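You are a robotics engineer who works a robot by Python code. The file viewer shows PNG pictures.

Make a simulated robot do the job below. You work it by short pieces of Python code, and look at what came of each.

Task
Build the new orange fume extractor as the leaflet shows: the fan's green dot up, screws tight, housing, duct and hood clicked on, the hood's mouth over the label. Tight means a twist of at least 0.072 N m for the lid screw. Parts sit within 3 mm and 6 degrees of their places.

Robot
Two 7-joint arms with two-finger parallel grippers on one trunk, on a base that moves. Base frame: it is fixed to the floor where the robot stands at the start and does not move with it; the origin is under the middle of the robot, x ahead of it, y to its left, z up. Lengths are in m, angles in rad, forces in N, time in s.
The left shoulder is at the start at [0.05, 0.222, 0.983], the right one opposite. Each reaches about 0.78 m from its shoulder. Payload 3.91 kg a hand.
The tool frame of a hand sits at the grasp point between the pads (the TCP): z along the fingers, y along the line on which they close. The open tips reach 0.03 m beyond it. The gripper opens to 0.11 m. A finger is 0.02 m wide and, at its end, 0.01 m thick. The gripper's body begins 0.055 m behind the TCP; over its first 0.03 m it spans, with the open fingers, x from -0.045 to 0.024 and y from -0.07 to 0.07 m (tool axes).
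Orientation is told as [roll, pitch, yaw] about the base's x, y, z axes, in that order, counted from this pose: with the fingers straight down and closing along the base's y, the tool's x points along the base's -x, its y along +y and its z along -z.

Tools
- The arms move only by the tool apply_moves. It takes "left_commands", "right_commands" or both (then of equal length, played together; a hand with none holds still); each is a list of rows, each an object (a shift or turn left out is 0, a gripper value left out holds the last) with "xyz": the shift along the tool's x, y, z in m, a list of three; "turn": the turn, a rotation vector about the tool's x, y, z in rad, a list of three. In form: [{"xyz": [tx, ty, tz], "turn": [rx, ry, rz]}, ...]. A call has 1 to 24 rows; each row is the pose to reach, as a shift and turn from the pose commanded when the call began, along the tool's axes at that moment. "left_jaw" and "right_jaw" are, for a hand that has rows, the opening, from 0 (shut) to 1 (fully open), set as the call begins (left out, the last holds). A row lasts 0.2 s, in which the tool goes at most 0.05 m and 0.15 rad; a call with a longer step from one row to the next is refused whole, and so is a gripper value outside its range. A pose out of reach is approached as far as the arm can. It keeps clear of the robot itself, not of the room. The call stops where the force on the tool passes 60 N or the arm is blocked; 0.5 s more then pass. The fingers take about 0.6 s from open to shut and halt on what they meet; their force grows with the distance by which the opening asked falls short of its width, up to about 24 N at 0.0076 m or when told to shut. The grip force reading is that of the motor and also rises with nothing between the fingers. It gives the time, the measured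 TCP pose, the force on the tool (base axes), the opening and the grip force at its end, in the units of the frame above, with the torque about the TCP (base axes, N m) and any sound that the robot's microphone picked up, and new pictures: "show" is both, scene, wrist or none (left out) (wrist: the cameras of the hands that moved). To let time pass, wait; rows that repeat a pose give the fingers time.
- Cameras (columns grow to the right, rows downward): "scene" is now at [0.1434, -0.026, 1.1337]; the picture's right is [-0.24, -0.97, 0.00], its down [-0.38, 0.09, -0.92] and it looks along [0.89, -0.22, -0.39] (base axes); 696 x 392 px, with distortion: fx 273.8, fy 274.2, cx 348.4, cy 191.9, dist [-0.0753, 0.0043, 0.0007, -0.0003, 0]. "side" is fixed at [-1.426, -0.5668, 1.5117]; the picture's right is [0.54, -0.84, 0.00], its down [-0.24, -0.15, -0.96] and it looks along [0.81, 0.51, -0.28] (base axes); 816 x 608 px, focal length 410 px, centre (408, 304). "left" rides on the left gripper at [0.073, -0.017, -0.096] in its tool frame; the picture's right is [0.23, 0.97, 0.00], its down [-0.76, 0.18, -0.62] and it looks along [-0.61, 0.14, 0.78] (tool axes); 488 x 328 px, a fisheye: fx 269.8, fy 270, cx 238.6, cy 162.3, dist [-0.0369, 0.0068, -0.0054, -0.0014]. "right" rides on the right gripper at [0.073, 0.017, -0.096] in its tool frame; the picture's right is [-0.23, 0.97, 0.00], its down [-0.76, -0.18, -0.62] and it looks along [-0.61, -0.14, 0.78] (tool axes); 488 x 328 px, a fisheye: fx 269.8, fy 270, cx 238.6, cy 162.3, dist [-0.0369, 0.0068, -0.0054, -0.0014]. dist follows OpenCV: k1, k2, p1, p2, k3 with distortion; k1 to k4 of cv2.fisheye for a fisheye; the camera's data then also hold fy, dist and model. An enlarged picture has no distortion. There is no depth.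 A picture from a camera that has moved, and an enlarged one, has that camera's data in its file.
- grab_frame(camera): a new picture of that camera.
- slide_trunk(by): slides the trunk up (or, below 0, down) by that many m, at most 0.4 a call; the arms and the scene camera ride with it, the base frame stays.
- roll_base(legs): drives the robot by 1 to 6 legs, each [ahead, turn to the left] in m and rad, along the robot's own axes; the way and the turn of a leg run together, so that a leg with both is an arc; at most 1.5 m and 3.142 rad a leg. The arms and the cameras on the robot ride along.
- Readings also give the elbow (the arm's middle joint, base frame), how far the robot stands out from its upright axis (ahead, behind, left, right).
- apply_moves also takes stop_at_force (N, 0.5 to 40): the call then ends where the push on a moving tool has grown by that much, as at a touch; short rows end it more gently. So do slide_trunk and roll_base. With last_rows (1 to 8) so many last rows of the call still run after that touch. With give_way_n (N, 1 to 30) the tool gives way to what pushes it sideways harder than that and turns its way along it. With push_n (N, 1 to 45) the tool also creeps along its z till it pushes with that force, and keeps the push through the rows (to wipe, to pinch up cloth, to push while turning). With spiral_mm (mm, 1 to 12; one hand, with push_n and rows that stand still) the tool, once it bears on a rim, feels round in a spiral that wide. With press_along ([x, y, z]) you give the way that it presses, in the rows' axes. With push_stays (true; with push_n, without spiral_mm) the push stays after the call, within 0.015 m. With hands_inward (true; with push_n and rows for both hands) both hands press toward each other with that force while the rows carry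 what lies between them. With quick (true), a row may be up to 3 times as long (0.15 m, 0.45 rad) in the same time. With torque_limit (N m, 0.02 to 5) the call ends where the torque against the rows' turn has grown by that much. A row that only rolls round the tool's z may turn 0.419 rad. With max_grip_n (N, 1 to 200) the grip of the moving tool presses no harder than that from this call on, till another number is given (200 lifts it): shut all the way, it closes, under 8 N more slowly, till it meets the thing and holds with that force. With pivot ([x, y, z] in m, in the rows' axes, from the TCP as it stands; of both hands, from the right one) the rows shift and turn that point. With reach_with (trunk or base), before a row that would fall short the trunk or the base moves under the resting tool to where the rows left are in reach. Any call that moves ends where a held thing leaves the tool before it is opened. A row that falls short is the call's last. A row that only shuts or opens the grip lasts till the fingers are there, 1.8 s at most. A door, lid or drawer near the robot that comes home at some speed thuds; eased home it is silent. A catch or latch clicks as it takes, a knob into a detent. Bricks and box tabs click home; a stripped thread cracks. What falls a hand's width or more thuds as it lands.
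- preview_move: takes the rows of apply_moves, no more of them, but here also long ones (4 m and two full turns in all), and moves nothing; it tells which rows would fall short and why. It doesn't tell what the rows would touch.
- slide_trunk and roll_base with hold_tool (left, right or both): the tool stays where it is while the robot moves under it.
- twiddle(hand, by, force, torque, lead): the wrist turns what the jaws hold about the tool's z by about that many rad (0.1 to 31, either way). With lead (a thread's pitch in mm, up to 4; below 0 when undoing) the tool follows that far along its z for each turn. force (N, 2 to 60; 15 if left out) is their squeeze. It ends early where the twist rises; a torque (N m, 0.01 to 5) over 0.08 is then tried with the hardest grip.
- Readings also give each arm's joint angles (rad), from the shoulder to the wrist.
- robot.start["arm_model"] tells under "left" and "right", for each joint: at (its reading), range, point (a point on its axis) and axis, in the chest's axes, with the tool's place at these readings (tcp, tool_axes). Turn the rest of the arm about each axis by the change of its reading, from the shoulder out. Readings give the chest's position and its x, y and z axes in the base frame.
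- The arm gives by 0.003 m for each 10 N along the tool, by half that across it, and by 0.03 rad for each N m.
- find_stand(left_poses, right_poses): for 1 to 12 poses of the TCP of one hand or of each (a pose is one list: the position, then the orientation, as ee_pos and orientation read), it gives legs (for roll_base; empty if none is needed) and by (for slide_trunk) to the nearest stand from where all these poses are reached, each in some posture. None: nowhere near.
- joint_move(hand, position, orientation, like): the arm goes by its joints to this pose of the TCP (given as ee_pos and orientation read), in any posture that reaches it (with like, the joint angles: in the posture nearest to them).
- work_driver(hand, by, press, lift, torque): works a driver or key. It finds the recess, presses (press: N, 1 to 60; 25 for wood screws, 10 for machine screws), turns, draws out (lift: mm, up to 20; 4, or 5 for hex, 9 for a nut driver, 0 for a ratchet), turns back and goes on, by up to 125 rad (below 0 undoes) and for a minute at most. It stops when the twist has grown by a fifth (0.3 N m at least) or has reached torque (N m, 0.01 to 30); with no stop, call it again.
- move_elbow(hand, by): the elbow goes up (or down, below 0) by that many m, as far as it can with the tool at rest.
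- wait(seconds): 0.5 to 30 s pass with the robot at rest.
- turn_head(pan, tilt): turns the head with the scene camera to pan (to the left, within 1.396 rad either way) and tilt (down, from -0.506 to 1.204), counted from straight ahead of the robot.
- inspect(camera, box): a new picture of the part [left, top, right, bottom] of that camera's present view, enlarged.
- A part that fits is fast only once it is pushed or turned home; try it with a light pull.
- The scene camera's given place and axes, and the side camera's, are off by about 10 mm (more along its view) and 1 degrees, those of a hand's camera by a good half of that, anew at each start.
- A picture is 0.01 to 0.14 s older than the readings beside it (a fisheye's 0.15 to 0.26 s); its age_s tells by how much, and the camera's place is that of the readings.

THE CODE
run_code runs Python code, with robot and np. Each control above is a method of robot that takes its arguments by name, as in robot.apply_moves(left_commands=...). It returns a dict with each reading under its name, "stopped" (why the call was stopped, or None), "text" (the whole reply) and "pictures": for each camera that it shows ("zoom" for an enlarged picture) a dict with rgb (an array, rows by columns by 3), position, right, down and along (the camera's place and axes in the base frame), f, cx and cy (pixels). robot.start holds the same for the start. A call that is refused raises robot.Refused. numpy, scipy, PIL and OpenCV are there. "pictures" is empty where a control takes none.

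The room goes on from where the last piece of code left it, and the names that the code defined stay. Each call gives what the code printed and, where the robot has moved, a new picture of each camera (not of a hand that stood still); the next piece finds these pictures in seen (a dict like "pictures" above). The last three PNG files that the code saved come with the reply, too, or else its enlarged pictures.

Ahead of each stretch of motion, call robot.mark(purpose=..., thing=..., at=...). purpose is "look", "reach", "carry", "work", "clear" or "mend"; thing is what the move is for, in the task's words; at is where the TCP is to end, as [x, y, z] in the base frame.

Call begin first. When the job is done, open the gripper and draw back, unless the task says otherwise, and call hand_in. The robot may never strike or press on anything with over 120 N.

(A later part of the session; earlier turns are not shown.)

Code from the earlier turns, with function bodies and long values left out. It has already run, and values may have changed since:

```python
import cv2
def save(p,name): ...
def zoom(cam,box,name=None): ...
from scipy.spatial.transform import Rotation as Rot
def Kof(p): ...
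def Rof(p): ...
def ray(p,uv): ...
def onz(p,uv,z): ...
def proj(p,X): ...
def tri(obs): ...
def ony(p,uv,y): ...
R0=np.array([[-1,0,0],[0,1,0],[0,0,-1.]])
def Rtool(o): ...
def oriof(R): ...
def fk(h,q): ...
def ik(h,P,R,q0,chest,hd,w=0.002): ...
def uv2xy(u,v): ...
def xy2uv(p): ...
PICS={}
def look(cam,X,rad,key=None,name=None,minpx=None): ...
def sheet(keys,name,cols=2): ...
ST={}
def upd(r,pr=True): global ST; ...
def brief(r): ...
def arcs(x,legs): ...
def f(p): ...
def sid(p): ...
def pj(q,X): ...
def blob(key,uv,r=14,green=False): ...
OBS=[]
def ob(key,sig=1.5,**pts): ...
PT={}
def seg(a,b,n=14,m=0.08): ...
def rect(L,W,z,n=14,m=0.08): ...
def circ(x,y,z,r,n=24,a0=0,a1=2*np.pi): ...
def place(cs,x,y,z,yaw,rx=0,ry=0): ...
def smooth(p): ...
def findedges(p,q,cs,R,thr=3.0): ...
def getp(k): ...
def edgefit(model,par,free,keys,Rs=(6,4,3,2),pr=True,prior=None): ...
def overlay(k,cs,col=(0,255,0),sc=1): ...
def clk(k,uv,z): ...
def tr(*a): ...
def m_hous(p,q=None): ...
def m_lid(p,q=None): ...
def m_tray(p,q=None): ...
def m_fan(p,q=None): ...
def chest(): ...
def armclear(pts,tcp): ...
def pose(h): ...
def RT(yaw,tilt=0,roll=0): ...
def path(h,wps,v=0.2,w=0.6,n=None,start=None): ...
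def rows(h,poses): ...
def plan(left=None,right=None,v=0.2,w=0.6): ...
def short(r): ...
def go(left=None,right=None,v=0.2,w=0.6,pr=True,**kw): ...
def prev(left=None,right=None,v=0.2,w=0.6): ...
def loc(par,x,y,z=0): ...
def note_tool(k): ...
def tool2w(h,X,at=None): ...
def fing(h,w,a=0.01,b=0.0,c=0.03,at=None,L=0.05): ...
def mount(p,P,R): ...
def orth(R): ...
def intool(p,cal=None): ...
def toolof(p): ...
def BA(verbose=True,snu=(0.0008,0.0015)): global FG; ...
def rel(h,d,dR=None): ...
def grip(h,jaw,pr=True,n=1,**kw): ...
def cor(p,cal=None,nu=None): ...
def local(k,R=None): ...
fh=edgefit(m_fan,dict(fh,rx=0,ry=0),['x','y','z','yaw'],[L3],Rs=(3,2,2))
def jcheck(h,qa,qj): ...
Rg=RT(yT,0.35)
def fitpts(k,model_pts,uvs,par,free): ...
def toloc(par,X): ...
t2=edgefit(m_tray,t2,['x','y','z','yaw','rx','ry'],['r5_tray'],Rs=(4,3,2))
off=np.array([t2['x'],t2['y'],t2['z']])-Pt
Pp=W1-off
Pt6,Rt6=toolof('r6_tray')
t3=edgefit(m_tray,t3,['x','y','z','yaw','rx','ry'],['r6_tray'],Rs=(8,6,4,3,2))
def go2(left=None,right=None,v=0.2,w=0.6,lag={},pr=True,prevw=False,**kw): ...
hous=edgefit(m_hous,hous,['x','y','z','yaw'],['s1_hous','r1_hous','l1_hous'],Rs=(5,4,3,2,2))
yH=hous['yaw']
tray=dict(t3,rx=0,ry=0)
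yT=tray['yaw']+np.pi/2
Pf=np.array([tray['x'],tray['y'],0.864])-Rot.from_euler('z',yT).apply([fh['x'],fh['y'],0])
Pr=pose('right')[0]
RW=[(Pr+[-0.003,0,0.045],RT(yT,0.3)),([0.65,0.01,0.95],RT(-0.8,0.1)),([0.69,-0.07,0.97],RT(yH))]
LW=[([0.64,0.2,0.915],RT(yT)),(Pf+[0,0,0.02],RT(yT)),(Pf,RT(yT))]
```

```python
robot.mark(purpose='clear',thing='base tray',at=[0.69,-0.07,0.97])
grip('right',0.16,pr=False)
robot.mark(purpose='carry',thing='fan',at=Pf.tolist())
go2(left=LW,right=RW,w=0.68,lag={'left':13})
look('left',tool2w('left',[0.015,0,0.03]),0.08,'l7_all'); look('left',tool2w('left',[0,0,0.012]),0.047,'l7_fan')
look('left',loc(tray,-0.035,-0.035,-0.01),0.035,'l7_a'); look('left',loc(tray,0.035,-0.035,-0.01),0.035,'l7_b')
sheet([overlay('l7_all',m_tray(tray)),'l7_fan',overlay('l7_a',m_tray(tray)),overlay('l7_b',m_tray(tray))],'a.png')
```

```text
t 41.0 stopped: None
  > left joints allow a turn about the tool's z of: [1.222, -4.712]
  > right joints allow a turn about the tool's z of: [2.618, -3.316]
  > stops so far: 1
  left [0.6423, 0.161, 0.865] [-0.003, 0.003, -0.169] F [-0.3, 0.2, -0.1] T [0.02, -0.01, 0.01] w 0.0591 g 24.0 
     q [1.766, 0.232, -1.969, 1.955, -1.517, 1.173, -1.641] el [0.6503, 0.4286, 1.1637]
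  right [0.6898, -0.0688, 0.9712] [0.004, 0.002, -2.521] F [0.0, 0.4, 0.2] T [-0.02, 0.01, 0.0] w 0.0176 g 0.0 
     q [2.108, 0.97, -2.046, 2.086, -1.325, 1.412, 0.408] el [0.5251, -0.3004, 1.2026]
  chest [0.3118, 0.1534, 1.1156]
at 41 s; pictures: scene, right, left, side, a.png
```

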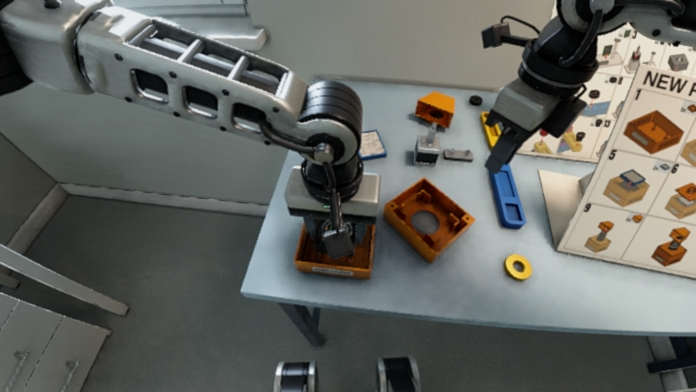

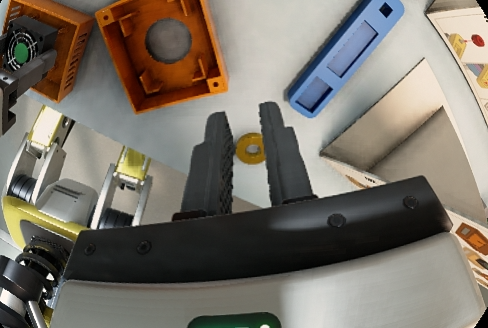

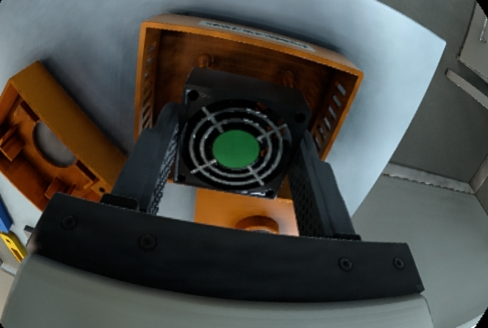

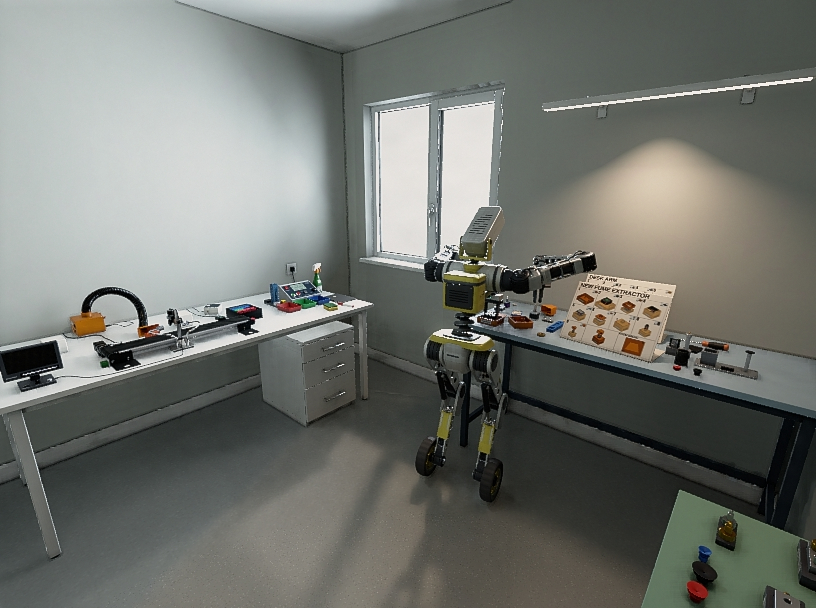

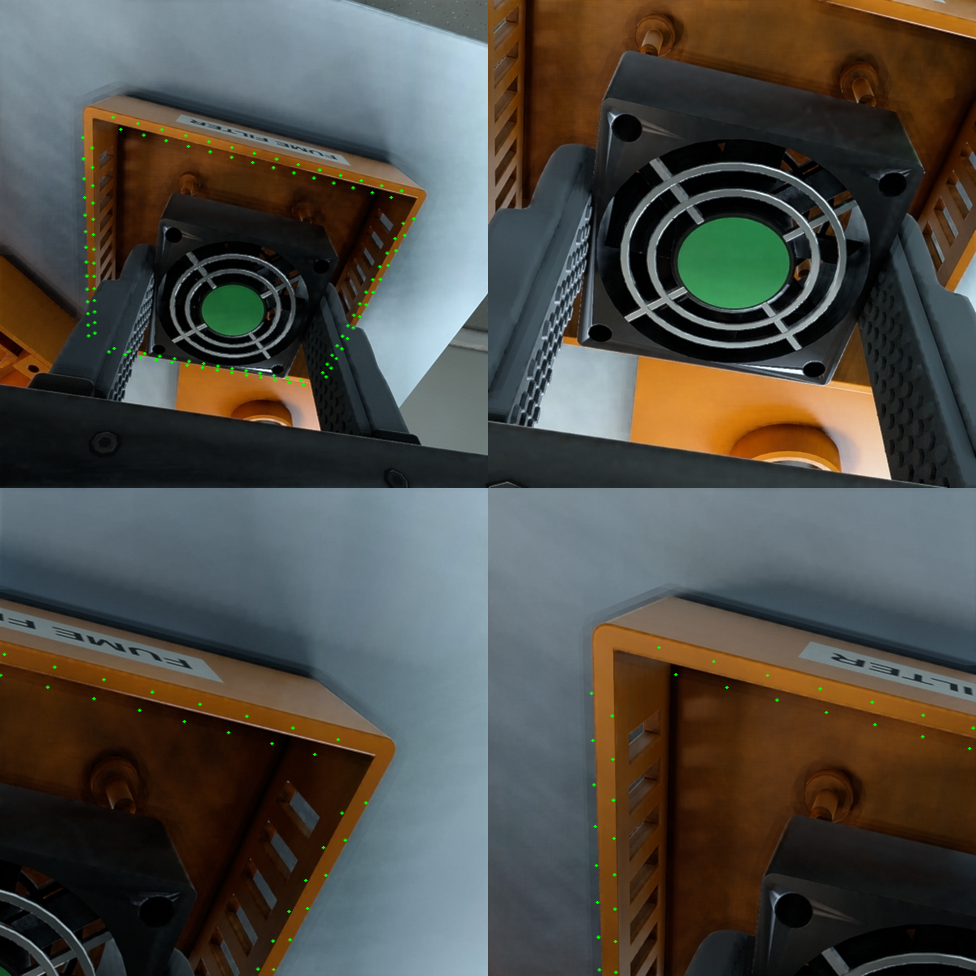

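```python
look('right',loc(hous,0,0,-0.005),0.082,'r7_hous'); look('right',loc(tray,0.02,0,0),0.06,'r7_tray'); look('left',loc(hous,0,0,-0.005),0.075,'l7_hous')
def autoob(key,names,r=18,sig=0.7):
    q=cor(PICS[key])
    for n in names:
        uv=pj(q,PT[n])[0]; im=PICS[key]['rgb'][...,0].astype(float); x,y=int(uv[0]),int(uv[1])
        s=cv2.GaussianBlur(im,(0,0),2)[max(0,y-r):y+r,max(0,x-r):x+r]; j,i=np.unravel_index(s.argmin(),s.shape)
        b=blob(key,(max(0,x-r)+i,max(0,y-r)+j),int(r*1.3)); print(key,n,uv,np.array(b)); OBS.append((key,n,np.array(b),sig))
def m_tray2(p,q=None):
    return place(rect(p['L'],p['W'],0,n=30,m=0.04)+rect(p['L']-2*p['t'],p['W']-2*p['t'],0,n=30,m=0.03),p['x'],p['y'],p['z'],p['yaw'],p.get('rx',0),p.get('ry',0))
t7=fitpts('l7_all',[(-0.055,-0.047,0),(0.055,-0.047,0)],[(415,198),(93,117)],tray,['x','y','z','yaw'])
t7=edgefit(m_tray2,t7,['x','y','z','yaw'],['l7_all','l7_a','l7_b','l7_fan'],Rs=(5,4,3,2,2))
t7b=edgefit(m_tray2,t7,['x','y','z','yaw','rx','ry','t'],['l7_all','l7_a','l7_b','l7_fan'],Rs=(3,2,2))
Pt,Rt=toolof('l7_fan'); print(Pt,oriof(Rt))
f7=dict(fh); f7.update(zip('xyz',Pt+Rt@R0.T@[fh['x'],fh['y'],fh['z']])); f7['yaw']=oriof(Rt)[2]
f7=edgefit(m_fan,f7,['x','y','z','yaw'],['l7_fan','l7_a','l7_b'],Rs=(5,4,3,2,2))
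f7b=edgefit(m_fan,f7,['x','y','z','yaw','rx','ry'],['l7_fan','l7_a','l7_b'],Rs=(3,2,2))
def pins(p): return place([circ(a*0.025,b*0.025,z,r,16) for a in(1,-1) for b in(1,-1) for z,r in((-0.028,0.0045),(-0.028,0.002),(-0.015,0.002))],p['x'],p['y'],p['z'],p['yaw'])
sheet([overlay('l7_a',m_tray2(t7)+pins(t7)+m_fan(f7)),overlay('l7_b',m_tray2(t7)+pins(t7)+m_fan(f7)),overlay('r7_hous',m_hous(hous)),overlay('l7_hous',m_hous(hous))],'a.png')
```

```text
pts rms 0.0
{'x': 0.6411, 'y': 0.161, 'z': 0.8342, 'yaw': -1.7361, 'L': 0.1155, 'W': 0.0995, 't': 0.0028, 'rx': 0.0, 'ry': 0.0} n 407 med 0.46
{'x': 0.6411, 'y': 0.1611, 'z': 0.8343, 'yaw': -1.737, 'L': 0.1155, 'W': 0.0995, 't': 0.0029, 'rx': -0.0026, 'ry': -0.0063} n 408 med 0.29
[0.6424 0.1613 0.8648] [-0.0025  0.0022 -0.168 ]
{'x': 0.6432, 'y': 0.161, 'z': 0.8525, 'yaw': -0.1671, 'L': 0.0597, 'h': 0.025, 'hr': 0.0025, 'dz': 0.0001, 'dr': 0.0115, 'rx': 0.0, 'ry': 0.0} n 156 med 0.42
{'x': 0.6431, 'y': 0.161, 'z': 0.8527, 'yaw': -0.1661, 'L': 0.0597, 'h': 0.025, 'hr': 0.0025, 'dz': 0.0001, 'dr': 0.0115, 'rx': -0.001, 'ry': 0.0047} n 156 med 0.44
at 41 s; pictures: a.png
```

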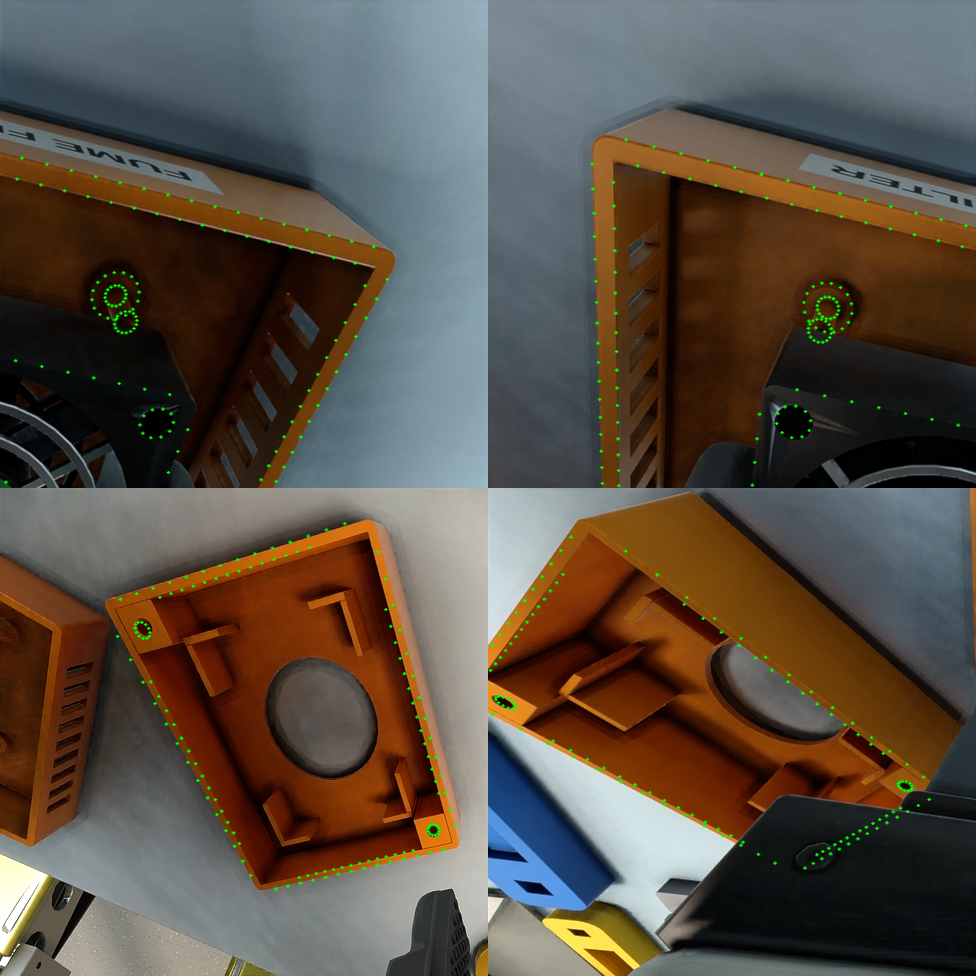

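```python
def fan_check(tag):
    global t7,f7
    look('left',tool2w('left',[0.015,0,0.03]),0.08,tag+'all'); look('left',loc(t7,-0.035,-0.035,-0.01),0.035,tag+'a'); look('left',loc(t7,0.035,-0.035,-0.01),0.035,tag+'b'); look('left',tool2w('left',[0,0,0.012]),0.047,tag+'fan')
    ks=[tag+x for x in('all','a','b','fan')]
    t7=edgefit(m_tray2,t7,['x','y','z','yaw'],ks[:1],Rs=(4,3,2),pr=False)
    t7=edgefit(m_tray2,t7,['x','y','z','yaw'],ks,Rs=(5,4,3,2,2))
    Pt,Rt=toolof(ks[0]); print(Pt,oriof(Rt))
    f7.update(zip('xyz',Pt+Rt@R0.T@[fh['x'],fh['y'],fh['z']])); f7['yaw']=oriof(Rt)[2]
    f7=edgefit(m_fan,f7,['x','y','z','yaw'],ks[1:],Rs=(5,4,3,2,2))
    print('offset mm',1000*np.array([t7['x']-f7['x'],t7['y']-f7['y'],t7['z']-0.028-(f7['z']-0.025)]),'yaw',t7['yaw']+np.pi/2-f7['yaw'])
    sheet([overlay(k,m_tray2(t7)+pins(t7)+m_fan(f7)) for k in ks],'a.png')
go(left=[rel('left',[-0.002,0,-0.005],Rot.from_euler('z',0.001).as_matrix())],v=0.02)
fan_check('l8_')
```

```text
t 41.7 stopped: None
  > left joints allow a turn about the tool's z of: [1.222, -5.236]
  > stops so far: 1
  left [0.6403, 0.1611, 0.859] [-0.003, 0.003, -0.168] F [0.1, -0.1, -1.3] T [0.02, -0.06, 0.0] w 0.0591 g 23.7 
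     q [1.758, 0.23, -1.979, 1.962, -1.534, 1.164, -1.628] el [0.6522, 0.4279, 1.1624]
  right [0.6894, -0.0688, 0.9708] [0.003, 0.0, -2.518] F [-0.4, 0.0, -0.2] T [0.01, 0.02, 0.02] w 0.0176 g 0.0 
     q [2.107, 0.97, -2.046, 2.086, -1.326, 1.412, 0.407] el [0.5251, -0.3004, 1.2026]
  chest [0.3118, 0.1534, 1.1156]
{'x': 0.6399, 'y': 0.1607, 'z': 0.8347, 'yaw': -1.7382, 'L': 0.1155, 'W': 0.0995, 't': 0.0028, 'rx': 0.0, 'ry': 0.0} n 333 med 0.37
[0.6399 0.1608 0.8581] [-0.0013  0.0019 -0.1698]
{'x': 0.6407, 'y': 0.1605, 'z': 0.8461, 'yaw': -0.1686, 'L': 0.0597, 'h': 0.025, 'hr': 0.0025, 'dz': 0.0001, 'dr': 0.0115, 'rx': 0.0, 'ry': 0.0} n 159 med 0.4
offset mm [ -0.7549   0.1993 -14.3702] yaw 0.0011553580746781478
at 42 s; pictures: scene, left, side, a.png
```

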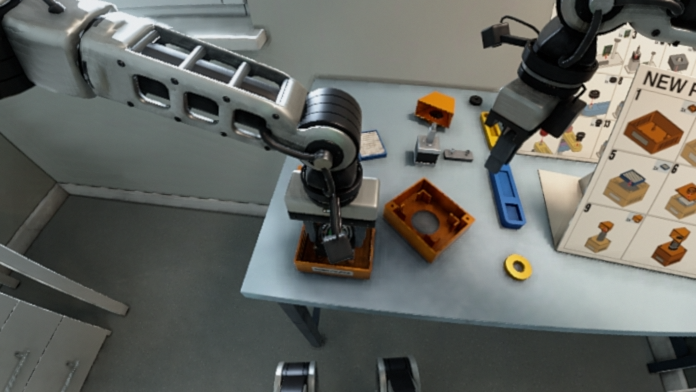

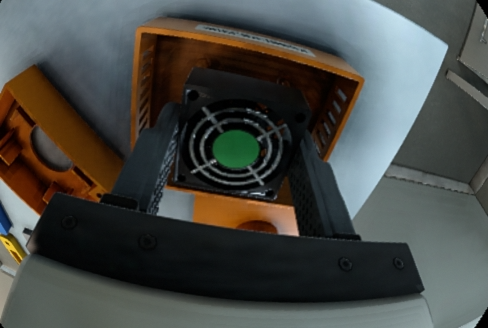

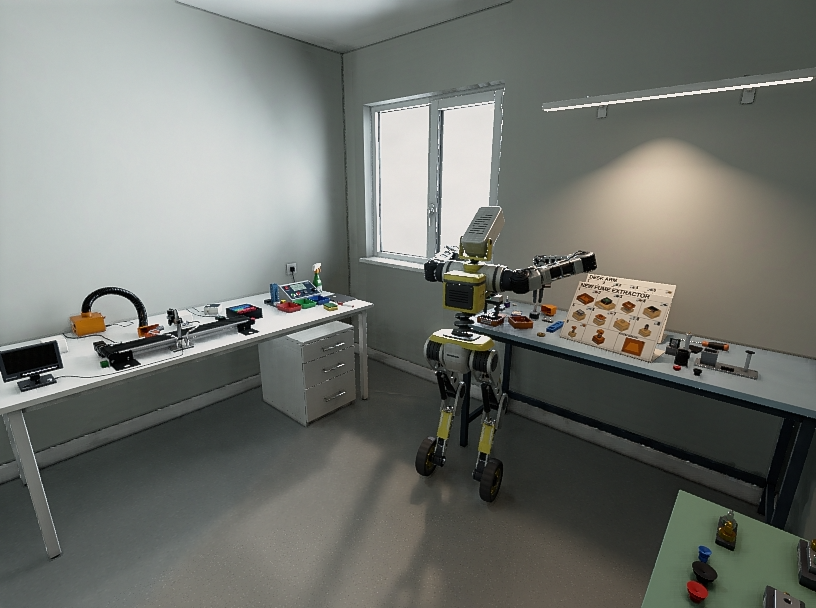

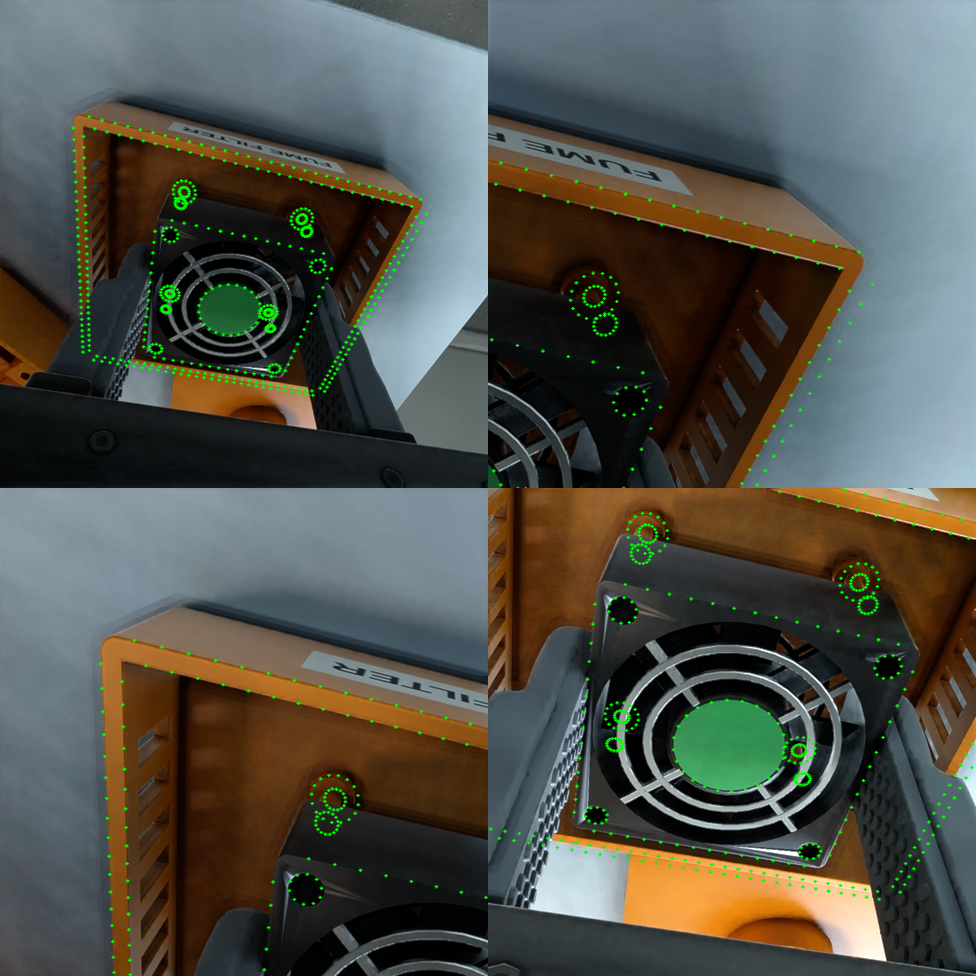

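```python
_GR={}
def grads(p,sig):
    k=(id(p['rgb']),sig)
    if k not in _GR:
        im=cv2.GaussianBlur(smooth(p),(0,0),sig); _GR[k]=(cv2.Sobel(im,cv2.CV_32F,1,0)/8,cv2.Sobel(im,cv2.CV_32F,0,1)/8)
    return _GR[k]
def coarse(model,par,keys,span=0.004,step=0.0007,zspan=None,sig=1.5,yaws=(0,)):
    g=np.arange(-span,span+1e-9,step); gz=g if zspan is None else np.arange(-zspan,zspan+1e-9,step)
    D=np.array(np.meshgrid(g,g,gz,indexing='ij')).reshape(3,-1).T; best=(-1,)
    for dy in yaws:
        pp=dict(par,yaw=par['yaw']+dy); S=np.zeros(len(D))
        for k in keys:
            p=getp(k); q=cor(p); cs=model(pp,q); gx,gy=grads(p,sig*max(1,q['f']/900)); X=np.vstack(cs); N=[]
            for c in cs:
                t=np.gradient(pj(q,c),axis=0); t/=np.linalg.norm(t,axis=1)[:,None]+1e-12; N.append(np.c_[-t[:,1],t[:,0]])
            N=np.vstack(N); U=pj(q,(X[None]+D[:,None]).reshape(-1,3)).reshape(len(D),-1,2).astype(np.float32)
            a=cv2.remap(gx,U[...,0],U[...,1],cv2.INTER_LINEAR); b=cv2.remap(gy,U[...,0],U[...,1],cv2.INTER_LINEAR)
            S+=np.sqrt(np.linalg.norm(a*N[None,:,0,None]+b*N[None,:,1,None],axis=2)).sum(1)
        if S.max()>best[0]: best=(S.max(),D[S.argmax()],dy)
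    d=best[1]; return dict(par,x=par['x']+d[0],y=par['y']+d[1],z=par['z']+d[2],yaw=par['yaw']+best[2])
ks=['l8_'+x for x in('all','a','b','fan')]
t7=coarse(m_tray2,t7,ks); t7=edgefit(m_tray2,t7,['x','y','z','yaw'],ks,Rs=(5,4,3,2,2))
print('offset mm',1000*np.array([t7['x']-f7['x'],t7['y']-f7['y'],t7['z']-0.028-(f7['z']-0.025)]),'yaw',t7['yaw']+np.pi/2-f7['yaw'])
sheet([overlay(k,m_tray2(t7)+pins(t7)+m_fan(f7)) for k in ks],'a.png')
```

```text
{'x': 0.6404, 'y': 0.1595, 'z': 0.8319, 'yaw': -1.7381, 'L': 0.1155, 'W': 0.0995, 't': 0.0028, 'rx': 0.0, 'ry': 0.0} n 421 med 0.38
offset mm [ -0.2246  -0.9122 -17.2513] yaw 0.0013095707629535713
at 42 s; pictures: a.png
```

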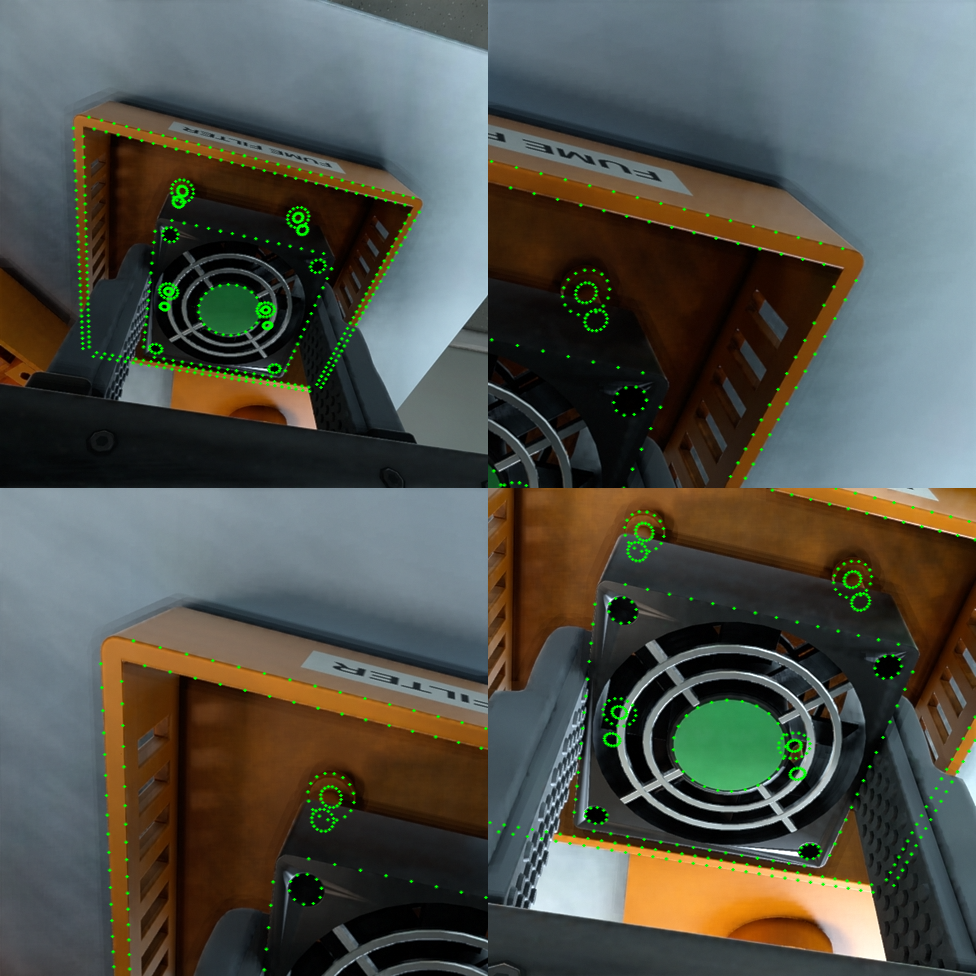

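```python
r=go(left=[rel('left',[-0.0002,-0.0009,-0.002]),rel('left',[-0.0002,-0.0009,-0.020])],v=0.015,stop_at_force=5)
def fan_check(tag):
    global t7,f7
    look('left',tool2w('left',[0.015,0,0.03]),0.08,tag+'all'); look('left',loc(t7,-0.035,-0.035,-0.01),0.035,tag+'a'); look('left',loc(t7,0.035,-0.035,-0.01),0.035,tag+'b'); look('left',tool2w('left',[0,0,0.012]),0.047,tag+'fan')
    ks=[tag+x for x in('all','a','b','fan')]
    t7=coarse(m_tray2,t7,ks); t7=edgefit(m_tray2,t7,['x','y','z','yaw'],ks,Rs=(5,4,3,2,2))
    Pt,Rt=toolof(ks[0]); print(Pt,oriof(Rt))
    f7.update(zip('xyz',Pt+Rt@R0.T@[fh['x'],fh['y'],fh['z']])); f7['yaw']=oriof(Rt)[2]
    f7=coarse(m_fan,f7,ks[1:],span=0.002,step=0.0005); f7=edgefit(m_fan,f7,['x','y','z','yaw'],ks[1:],Rs=(5,4,3,2,2))
    print('offset mm',1000*np.array([t7['x']-f7['x'],t7['y']-f7['y'],t7['z']-0.028-(f7['z']-0.025)]),'yaw',t7['yaw']+np.pi/2-f7['yaw'])
    sheet([overlay(k,m_tray2(t7)+m_fan(f7)) for k in ks],'a.png')
fan_check('l9_')
```

```text
t 43.1 stopped: stopped in row 4 (left hand): the force on the tool changed by as much as was asked; the commanded pose now lies on the row's line, as far along as the tool got
  > left joints allow a turn about the tool's z of: [1.222, -5.061]
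  > stops so far: 1
  > stopped in row 4 (left hand): the force on the tool changed by as much as was asked; the commanded pose now lies on the row's line, as far along as the tool got
  left [0.6389, 0.1601, 0.8553] [-0.002, -0.003, -0.167] F [-0.7, 0.2, -0.2] T [0.02, 0.03, -0.01] w 0.0591 g 24.1 
     q [1.749, 0.225, -1.986, 1.958, -1.546, 1.159, -1.62] el [0.6502, 0.4247, 1.1602]
  right [0.6895, -0.0688, 0.9708] [0.003, 0.0, -2.518] F [-0.9, 0.2, 0.4] T [0.0, 0.04, -0.01] w 0.0176 g 0.0 
     q [2.107, 0.97, -2.046, 2.086, -1.326, 1.412, 0.407] el [0.5251, -0.3004, 1.2026]
  chest [0.3118, 0.1534, 1.1156]
{'x': 0.6412, 'y': 0.1604, 'z': 0.8334, 'yaw': -1.7362, 'L': 0.1155, 'W': 0.0995, 't': 0.0028, 'rx': 0.0, 'ry': 0.0} n 411 med 0.4
[0.6397 0.1602 0.8542] [-0.002  -0.0005 -0.166 ]
{'x': 0.6404, 'y': 0.1599, 'z': 0.8423, 'yaw': -0.1643, 'L': 0.0597, 'h': 0.025, 'hr': 0.0025, 'dz': 0.0001, 'dr': 0.0115, 'rx': 0.0, 'ry': 0.0} n 156 med 0.42
offset mm [  0.8065   0.469  -11.8855] yaw -0.0011041553136597049
at 43 s; pictures: scene, left, side, a.png
```

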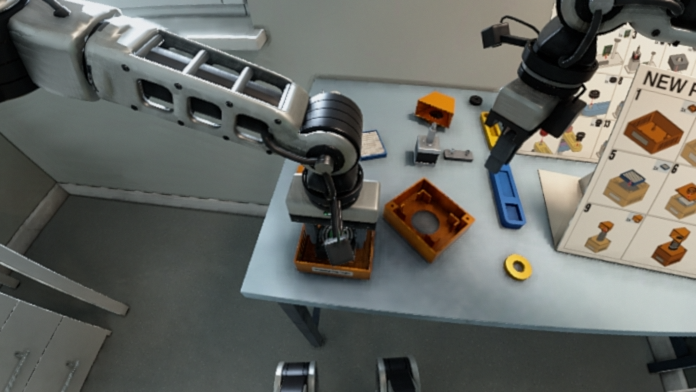

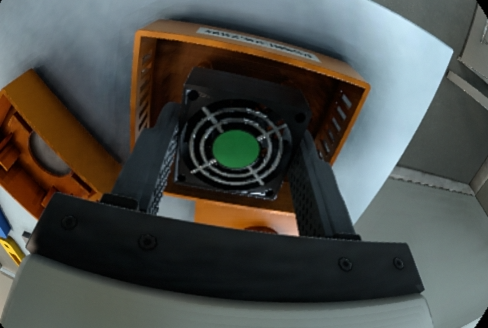

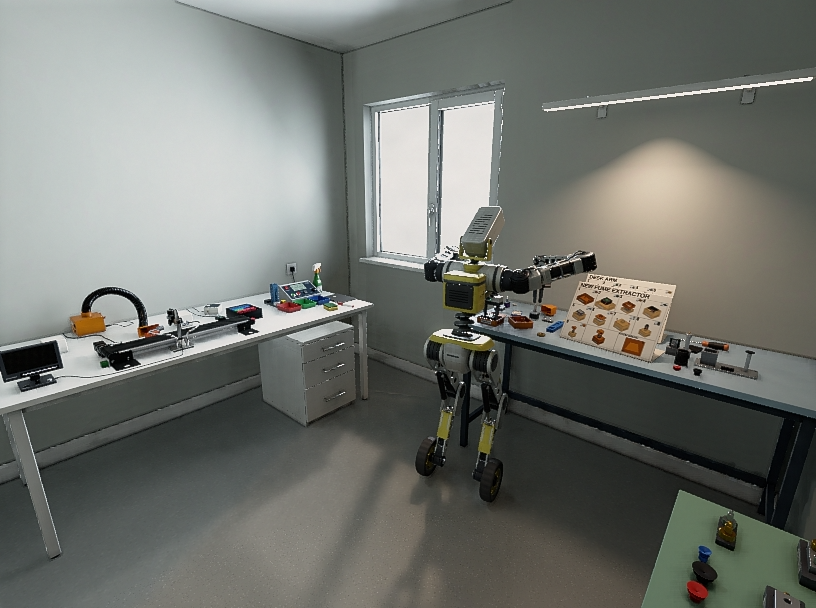

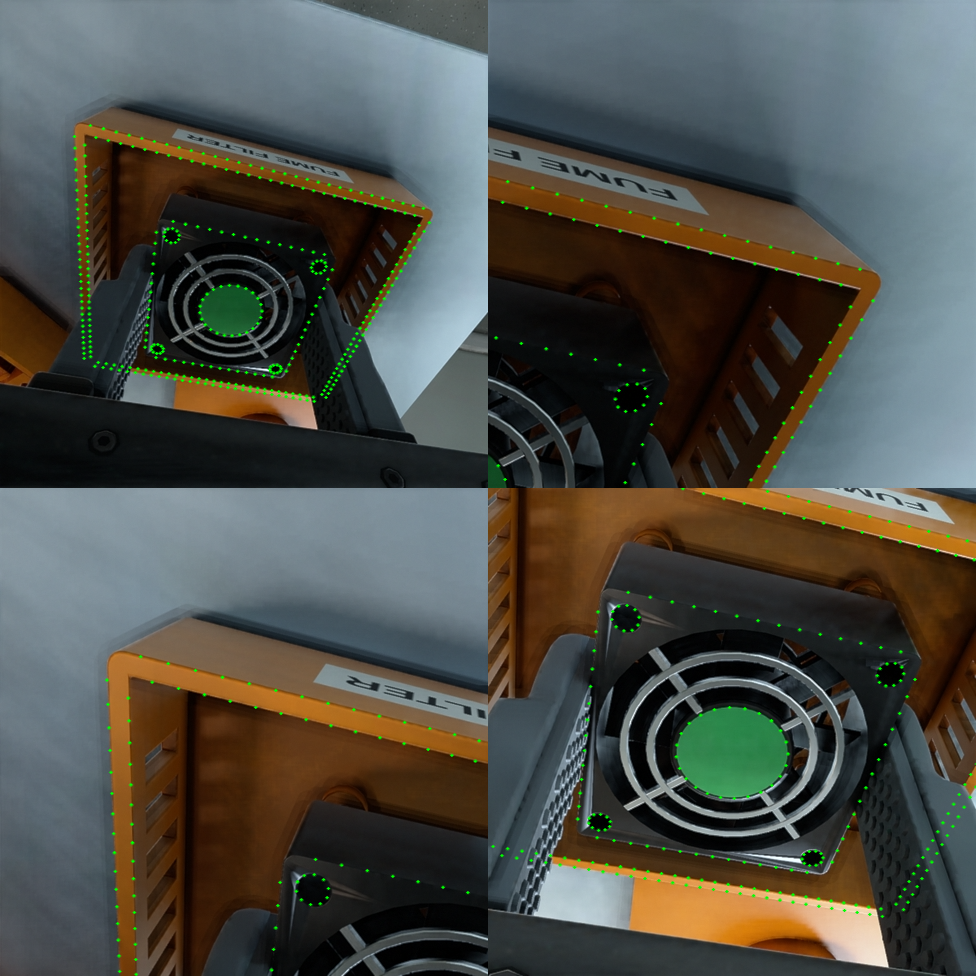

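```python
def trow(h,d,dR=None):
    P,R=pose(h); return rows(h,[(P+np.array(d,float),R if dR is None else dR@R)])[0]
robot.mark(purpose='work',thing='fan',at=[0.6405,0.1605,0.843])
rw=[trow('left',[0.0005,0.0003,0]),trow('left',[0.0009,0.0005,0])]+[trow('left',[0.0009,0.0005,0])]*9
r=upd(robot.apply_moves(left_commands=rw,push_n=4),False); short(r)
fan_check('l10_')
```

```text
t 45.5 stopped: None
  > left joints allow a turn about the tool's z of: [1.396, -4.538]
  > stops so far: 1
  left [0.6405, 0.1612, 0.844] [-0.001, -0.002, -0.167] F [-0.1, 0.1, 2.8] T [0.06, 0.03, 0.01] w 0.0591 g 24.0 
     q [1.726, 0.22, -2.004, 1.948, -1.571, 1.147, -1.618] el [0.6515, 0.4241, 1.1527]
  right [0.6893, -0.0688, 0.9707] [0.003, 0.0, -2.518] F [0.0, 0.4, -0.5] T [-0.03, -0.02, -0.06] w 0.0176 g 0.1 
     q [2.107, 0.97, -2.046, 2.086, -1.326, 1.412, 0.407] el [0.5251, -0.3004, 1.2026]
  chest [0.3117, 0.1534, 1.1156]
{'x': 0.6413, 'y': 0.1605, 'z': 0.8335, 'yaw': -1.7371, 'L': 0.1155, 'W': 0.0995, 't': 0.0028, 'rx': 0.0, 'ry': 0.0} n 410 med 0.37
[0.6406 0.1613 0.8438] [ 0.      0.0011 -0.1665]
{'x': 0.6413, 'y': 0.161, 'z': 0.8319, 'yaw': -0.1673, 'L': 0.0597, 'h': 0.025, 'hr': 0.0025, 'dz': 0.0001, 'dr': 0.0115, 'rx': 0.0, 'ry': 0.0} n 171 med 0.36
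offset mm [ 0.0532 -0.5518 -1.4423] yaw 0.0010175448550623634
at 46 s; pictures: scene, left, side, a.png
```

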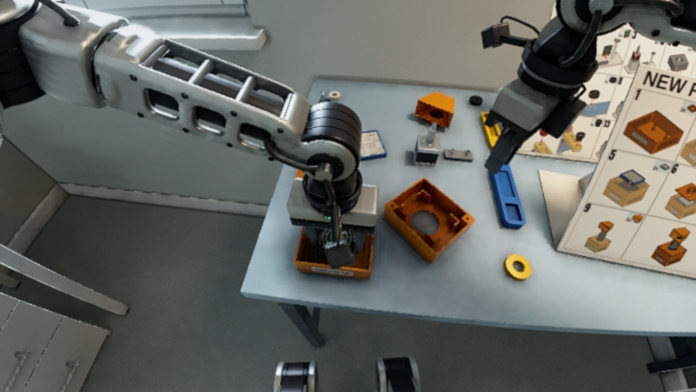

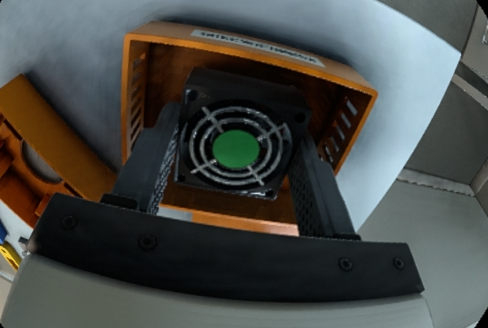

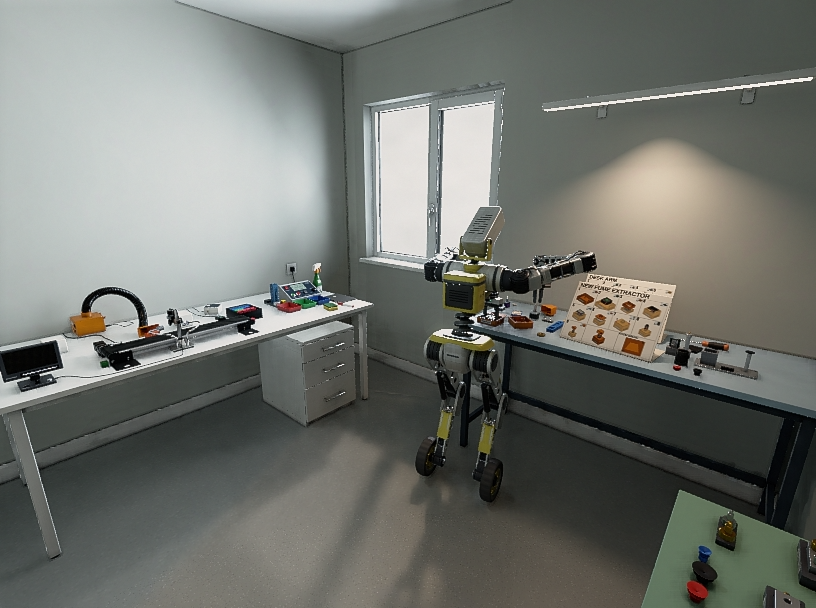

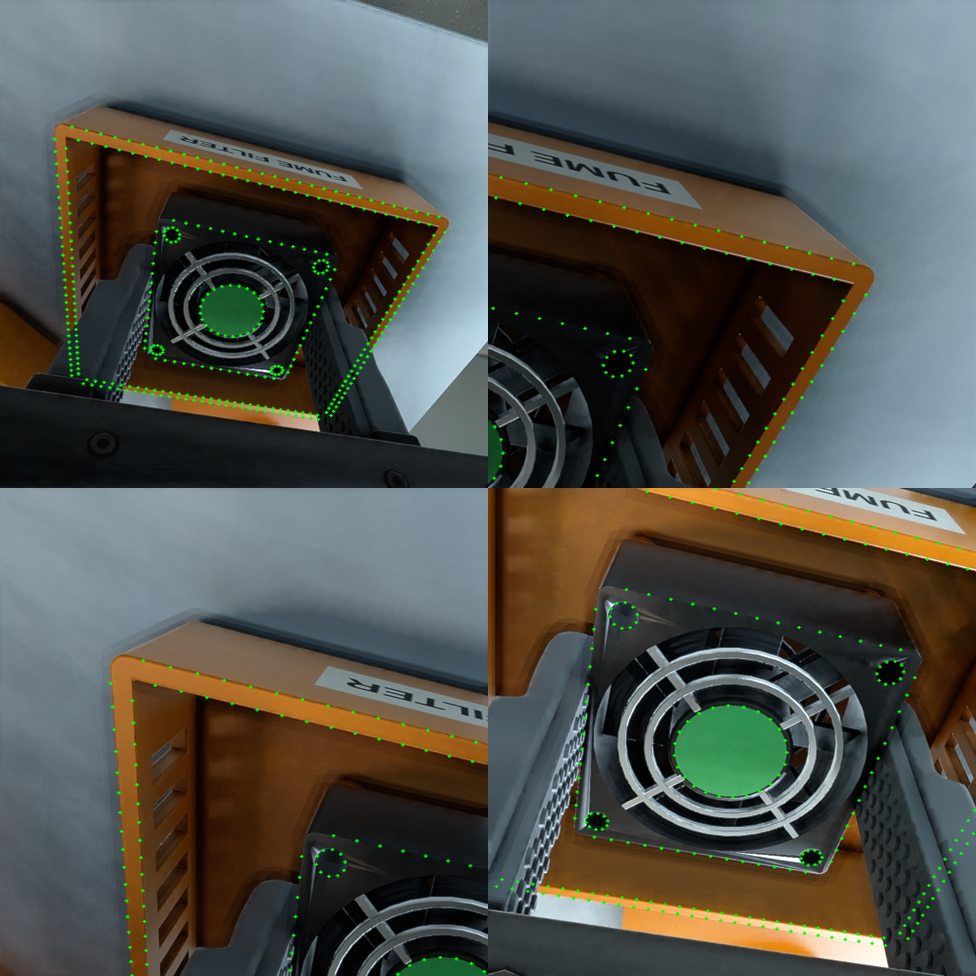

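```python
r=upd(robot.apply_moves(left_commands=[trow('left',[0,-0.0003,0])]*5,push_n=9),False); short(r)
fan_check('l11_')
```

```text
t 46.8 stopped: None
  > left joints allow a turn about the tool's z of: [1.396, -4.538]
  > stops so far: 1
  left [0.6405, 0.1607, 0.844] [-0.001, -0.002, -0.167] F [0.1, 2.4, 8.1] T [0.1, 0.11, -0.02] w 0.0591 g 23.9 
     q [1.726, 0.218, -2.002, 1.944, -1.571, 1.147, -1.618] el [0.6515, 0.4241, 1.1527]
  right [0.6887, -0.0689, 0.9707] [0.003, 0.0, -2.518] F [-0.1, 0.3, 0.3] T [0.02, -0.02, -0.03] w 0.0176 g 0.0 
     q [2.107, 0.97, -2.046, 2.086, -1.326, 1.412, 0.407] el [0.5251, -0.3004, 1.2026]
  chest [0.3114, 0.1536, 1.1156]
{'x': 0.6417, 'y': 0.1598, 'z': 0.8333, 'yaw': -1.7391, 'L': 0.1155, 'W': 0.0995, 't': 0.0028, 'rx': 0.0, 'ry': 0.0} n 414 med 0.35
[0.641  0.1601 0.8436] [ 0.0016  0.0006 -0.1675]
{'x': 0.6416, 'y': 0.1598, 'z': 0.8317, 'yaw': -0.1693, 'L': 0.0597, 'h': 0.025, 'hr': 0.0025, 'dz': 0.0001, 'dr': 0.0115, 'rx': 0.0, 'ry': 0.0} n 170 med 0.38
offset mm [ 0.0769 -0.0003 -1.4672] yaw 0.0009405267685205221
at 47 s; pictures: scene, side, a.png
```

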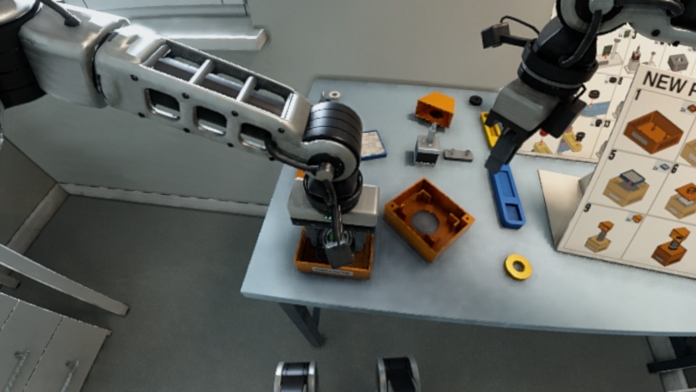

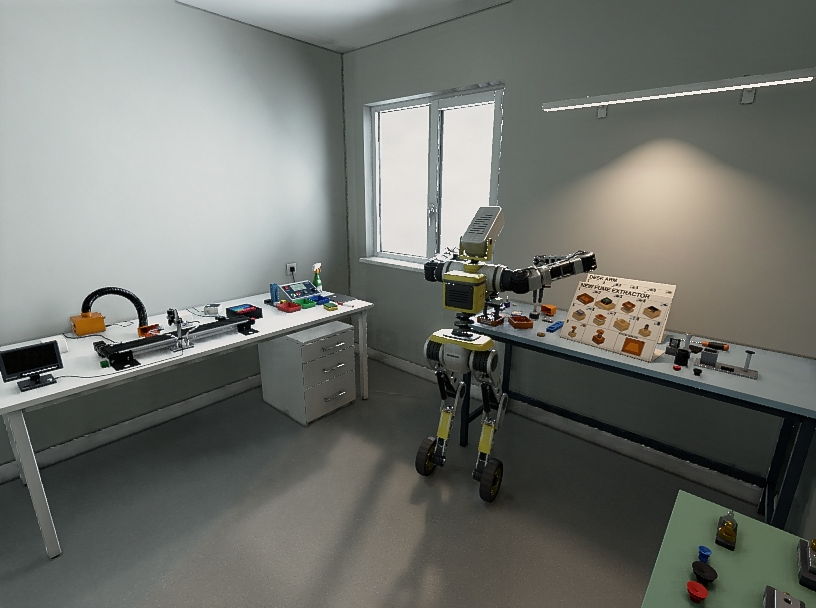

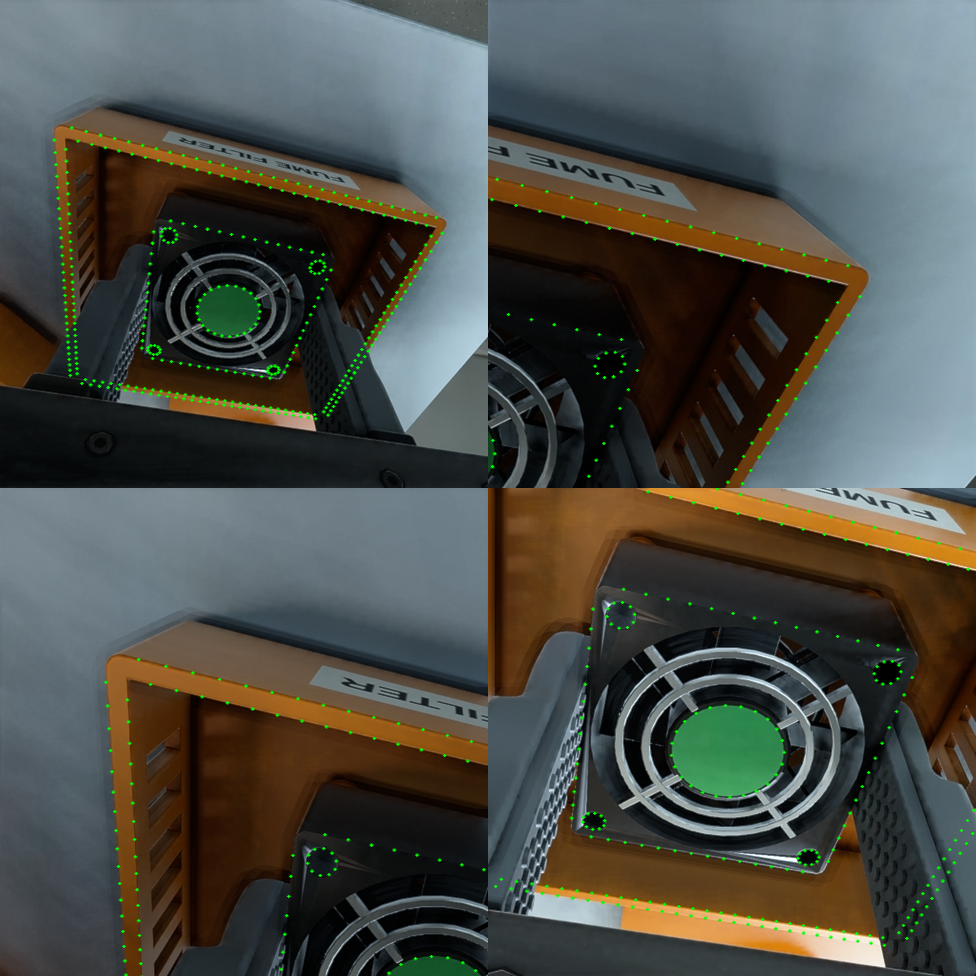

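```python
t2b=edgefit(m_tray2,t2,['x','y','z','yaw','rx','ry'],['r5_tray'],Rs=(3,2))
def so(p,zs=-0.0265): return place([circ(a*0.025,b*0.025,z,r,20) for a in(1,-1) for b in(1,-1) for z,r in((zs,0.0043),(-0.0155,0.0018))],p['x'],p['y'],p['z'],p['yaw'],p.get('rx',0),p.get('ry',0))
a=overlay('r5_tray',so(t2b),sc=4)[880:1200,480:1160]; b=overlay('r5_tray',so(t2b,-0.028),sc=4)[880:1200,480:1160]; c=overlay('r5_tray',[],sc=4)[880:1200,480:1160]
sheet([a,b,c],'a.png',1)
```

```text
{'x': 1.009, 'y': 0.0568, 'z': 0.846, 'yaw': -1.7388, 'L': 0.1155, 'W': 0.0995, 't': 0.0028, 'rx': -0.0005, 'ry': -0.0019} n 211 med 0.19
at 47 s; pictures: a.png
```

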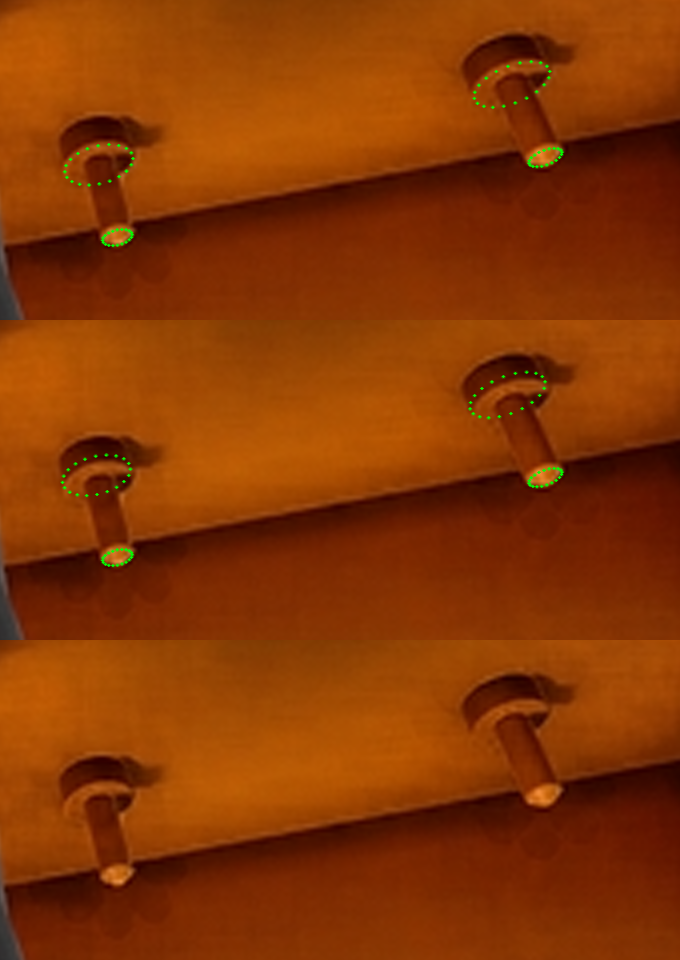

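```python
tray=dict(t7)
robot.mark(purpose='clear',thing='fan',at=[0.61,0.37,0.93])
grip('left',0.64,pr=False)
Pl=pose('left')[0]
LW=[(Pl+[0,0,0.055],None),([0.625,0.28,0.925],RT(-0.3)),([0.61,0.37,0.93],RT(-0.45))]
Ph=np.array([hous['x'],hous['y'],0.845])
robot.mark(purpose='reach',thing='housing',at=Ph.tolist())
go2(left=LW,right=[(Ph+[0.002,-0.015,0.085],RT(yH)),(Ph+[0,0,0.04],RT(yH))],lag={'right':4},right_jaw=1.0)
look('right',loc(hous,0,0,-0.005),0.08,'r12_hous'); look('right',loc(hous,-0.04,0.03,0),0.035,'r12_a'); look('right',loc(hous,-0.04,-0.03,0),0.035,'r12_b')
look('scene',loc(tray,0,0,-0.01),0.085,'s12_tray'); look('left',loc(tray,0,0,-0.01),0.08,'l12_tray')
def m_hous2(p,q=None):
    return place(rect(p['L'],p['W'],0,n=30,m=0.04)+rect(p['L']-2*p['t'],p['W']-2*p['t'],0,n=24,m=0.17)+[circ(s*p['hx'],s*p['hy'],0,p['hr'],16) for s in(1,-1)],p['x'],p['y'],p['z'],p['yaw'],p.get('rx',0),p.get('ry',0))
ks=['r12_hous','r12_a','r12_b']; h12=coarse(m_hous2,hous,ks); h12=edgefit(m_hous2,h12,['x','y','z','yaw'],ks,Rs=(5,4,3,2,2))
Pt,Rt=toolof('r12_hous'); print(Pt,oriof(Rt))
sheet([overlay('r12_hous',m_hous2(h12)),overlay('r12_a',m_hous2(h12)),overlay('l12_tray',m_tray(tray)),overlay('s12_tray',m_tray(tray))],'a.png')
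```

```text
t 50.0 stopped: None
  > left joints allow a turn about the tool's z of: [0.524, -5.236]
  > right joints allow a turn about the tool's z of: [2.269, -3.665]
  > stops so far: 1
  left [0.6088, 0.3699, 0.9264] [0.001, -0.001, -0.453] F [0.1, 0.0, 0.1] T [0.01, 0.0, 0.01] w 0.0701 g 0.0 
     q [1.99, 1.093, -2.032, 2.407, -1.504, 1.377, -2.334] el [0.5029, 0.6344, 1.1704]
  right [0.6795, 0.0061, 0.8837] [0.002, 0.0, -2.52] F [-0.2, -0.2, 0.3] T [0.02, 0.01, 0.01] w 0.1098 g 0.1 
     q [1.892, 0.703, -2.096, 2.093, -1.51, 1.182, 0.693] el [0.5919, -0.2485, 1.181]
  chest [0.3118, 0.1533, 1.1156]
{'x': 0.6789, 'y': 0.0057, 'z': 0.8375, 'yaw': -2.5181, 'L': 0.1153, 'W': 0.0993, 't': 0.0028, 'hx': 0.0479, 'hy': 0.0399, 'hr': 0.0025} n 383 med 0.22
[0.6802 0.0058 0.8836] [ 0.002  -0.0003 -2.5203]
at 50 s; pictures: scene, right, left, side, a.png
```

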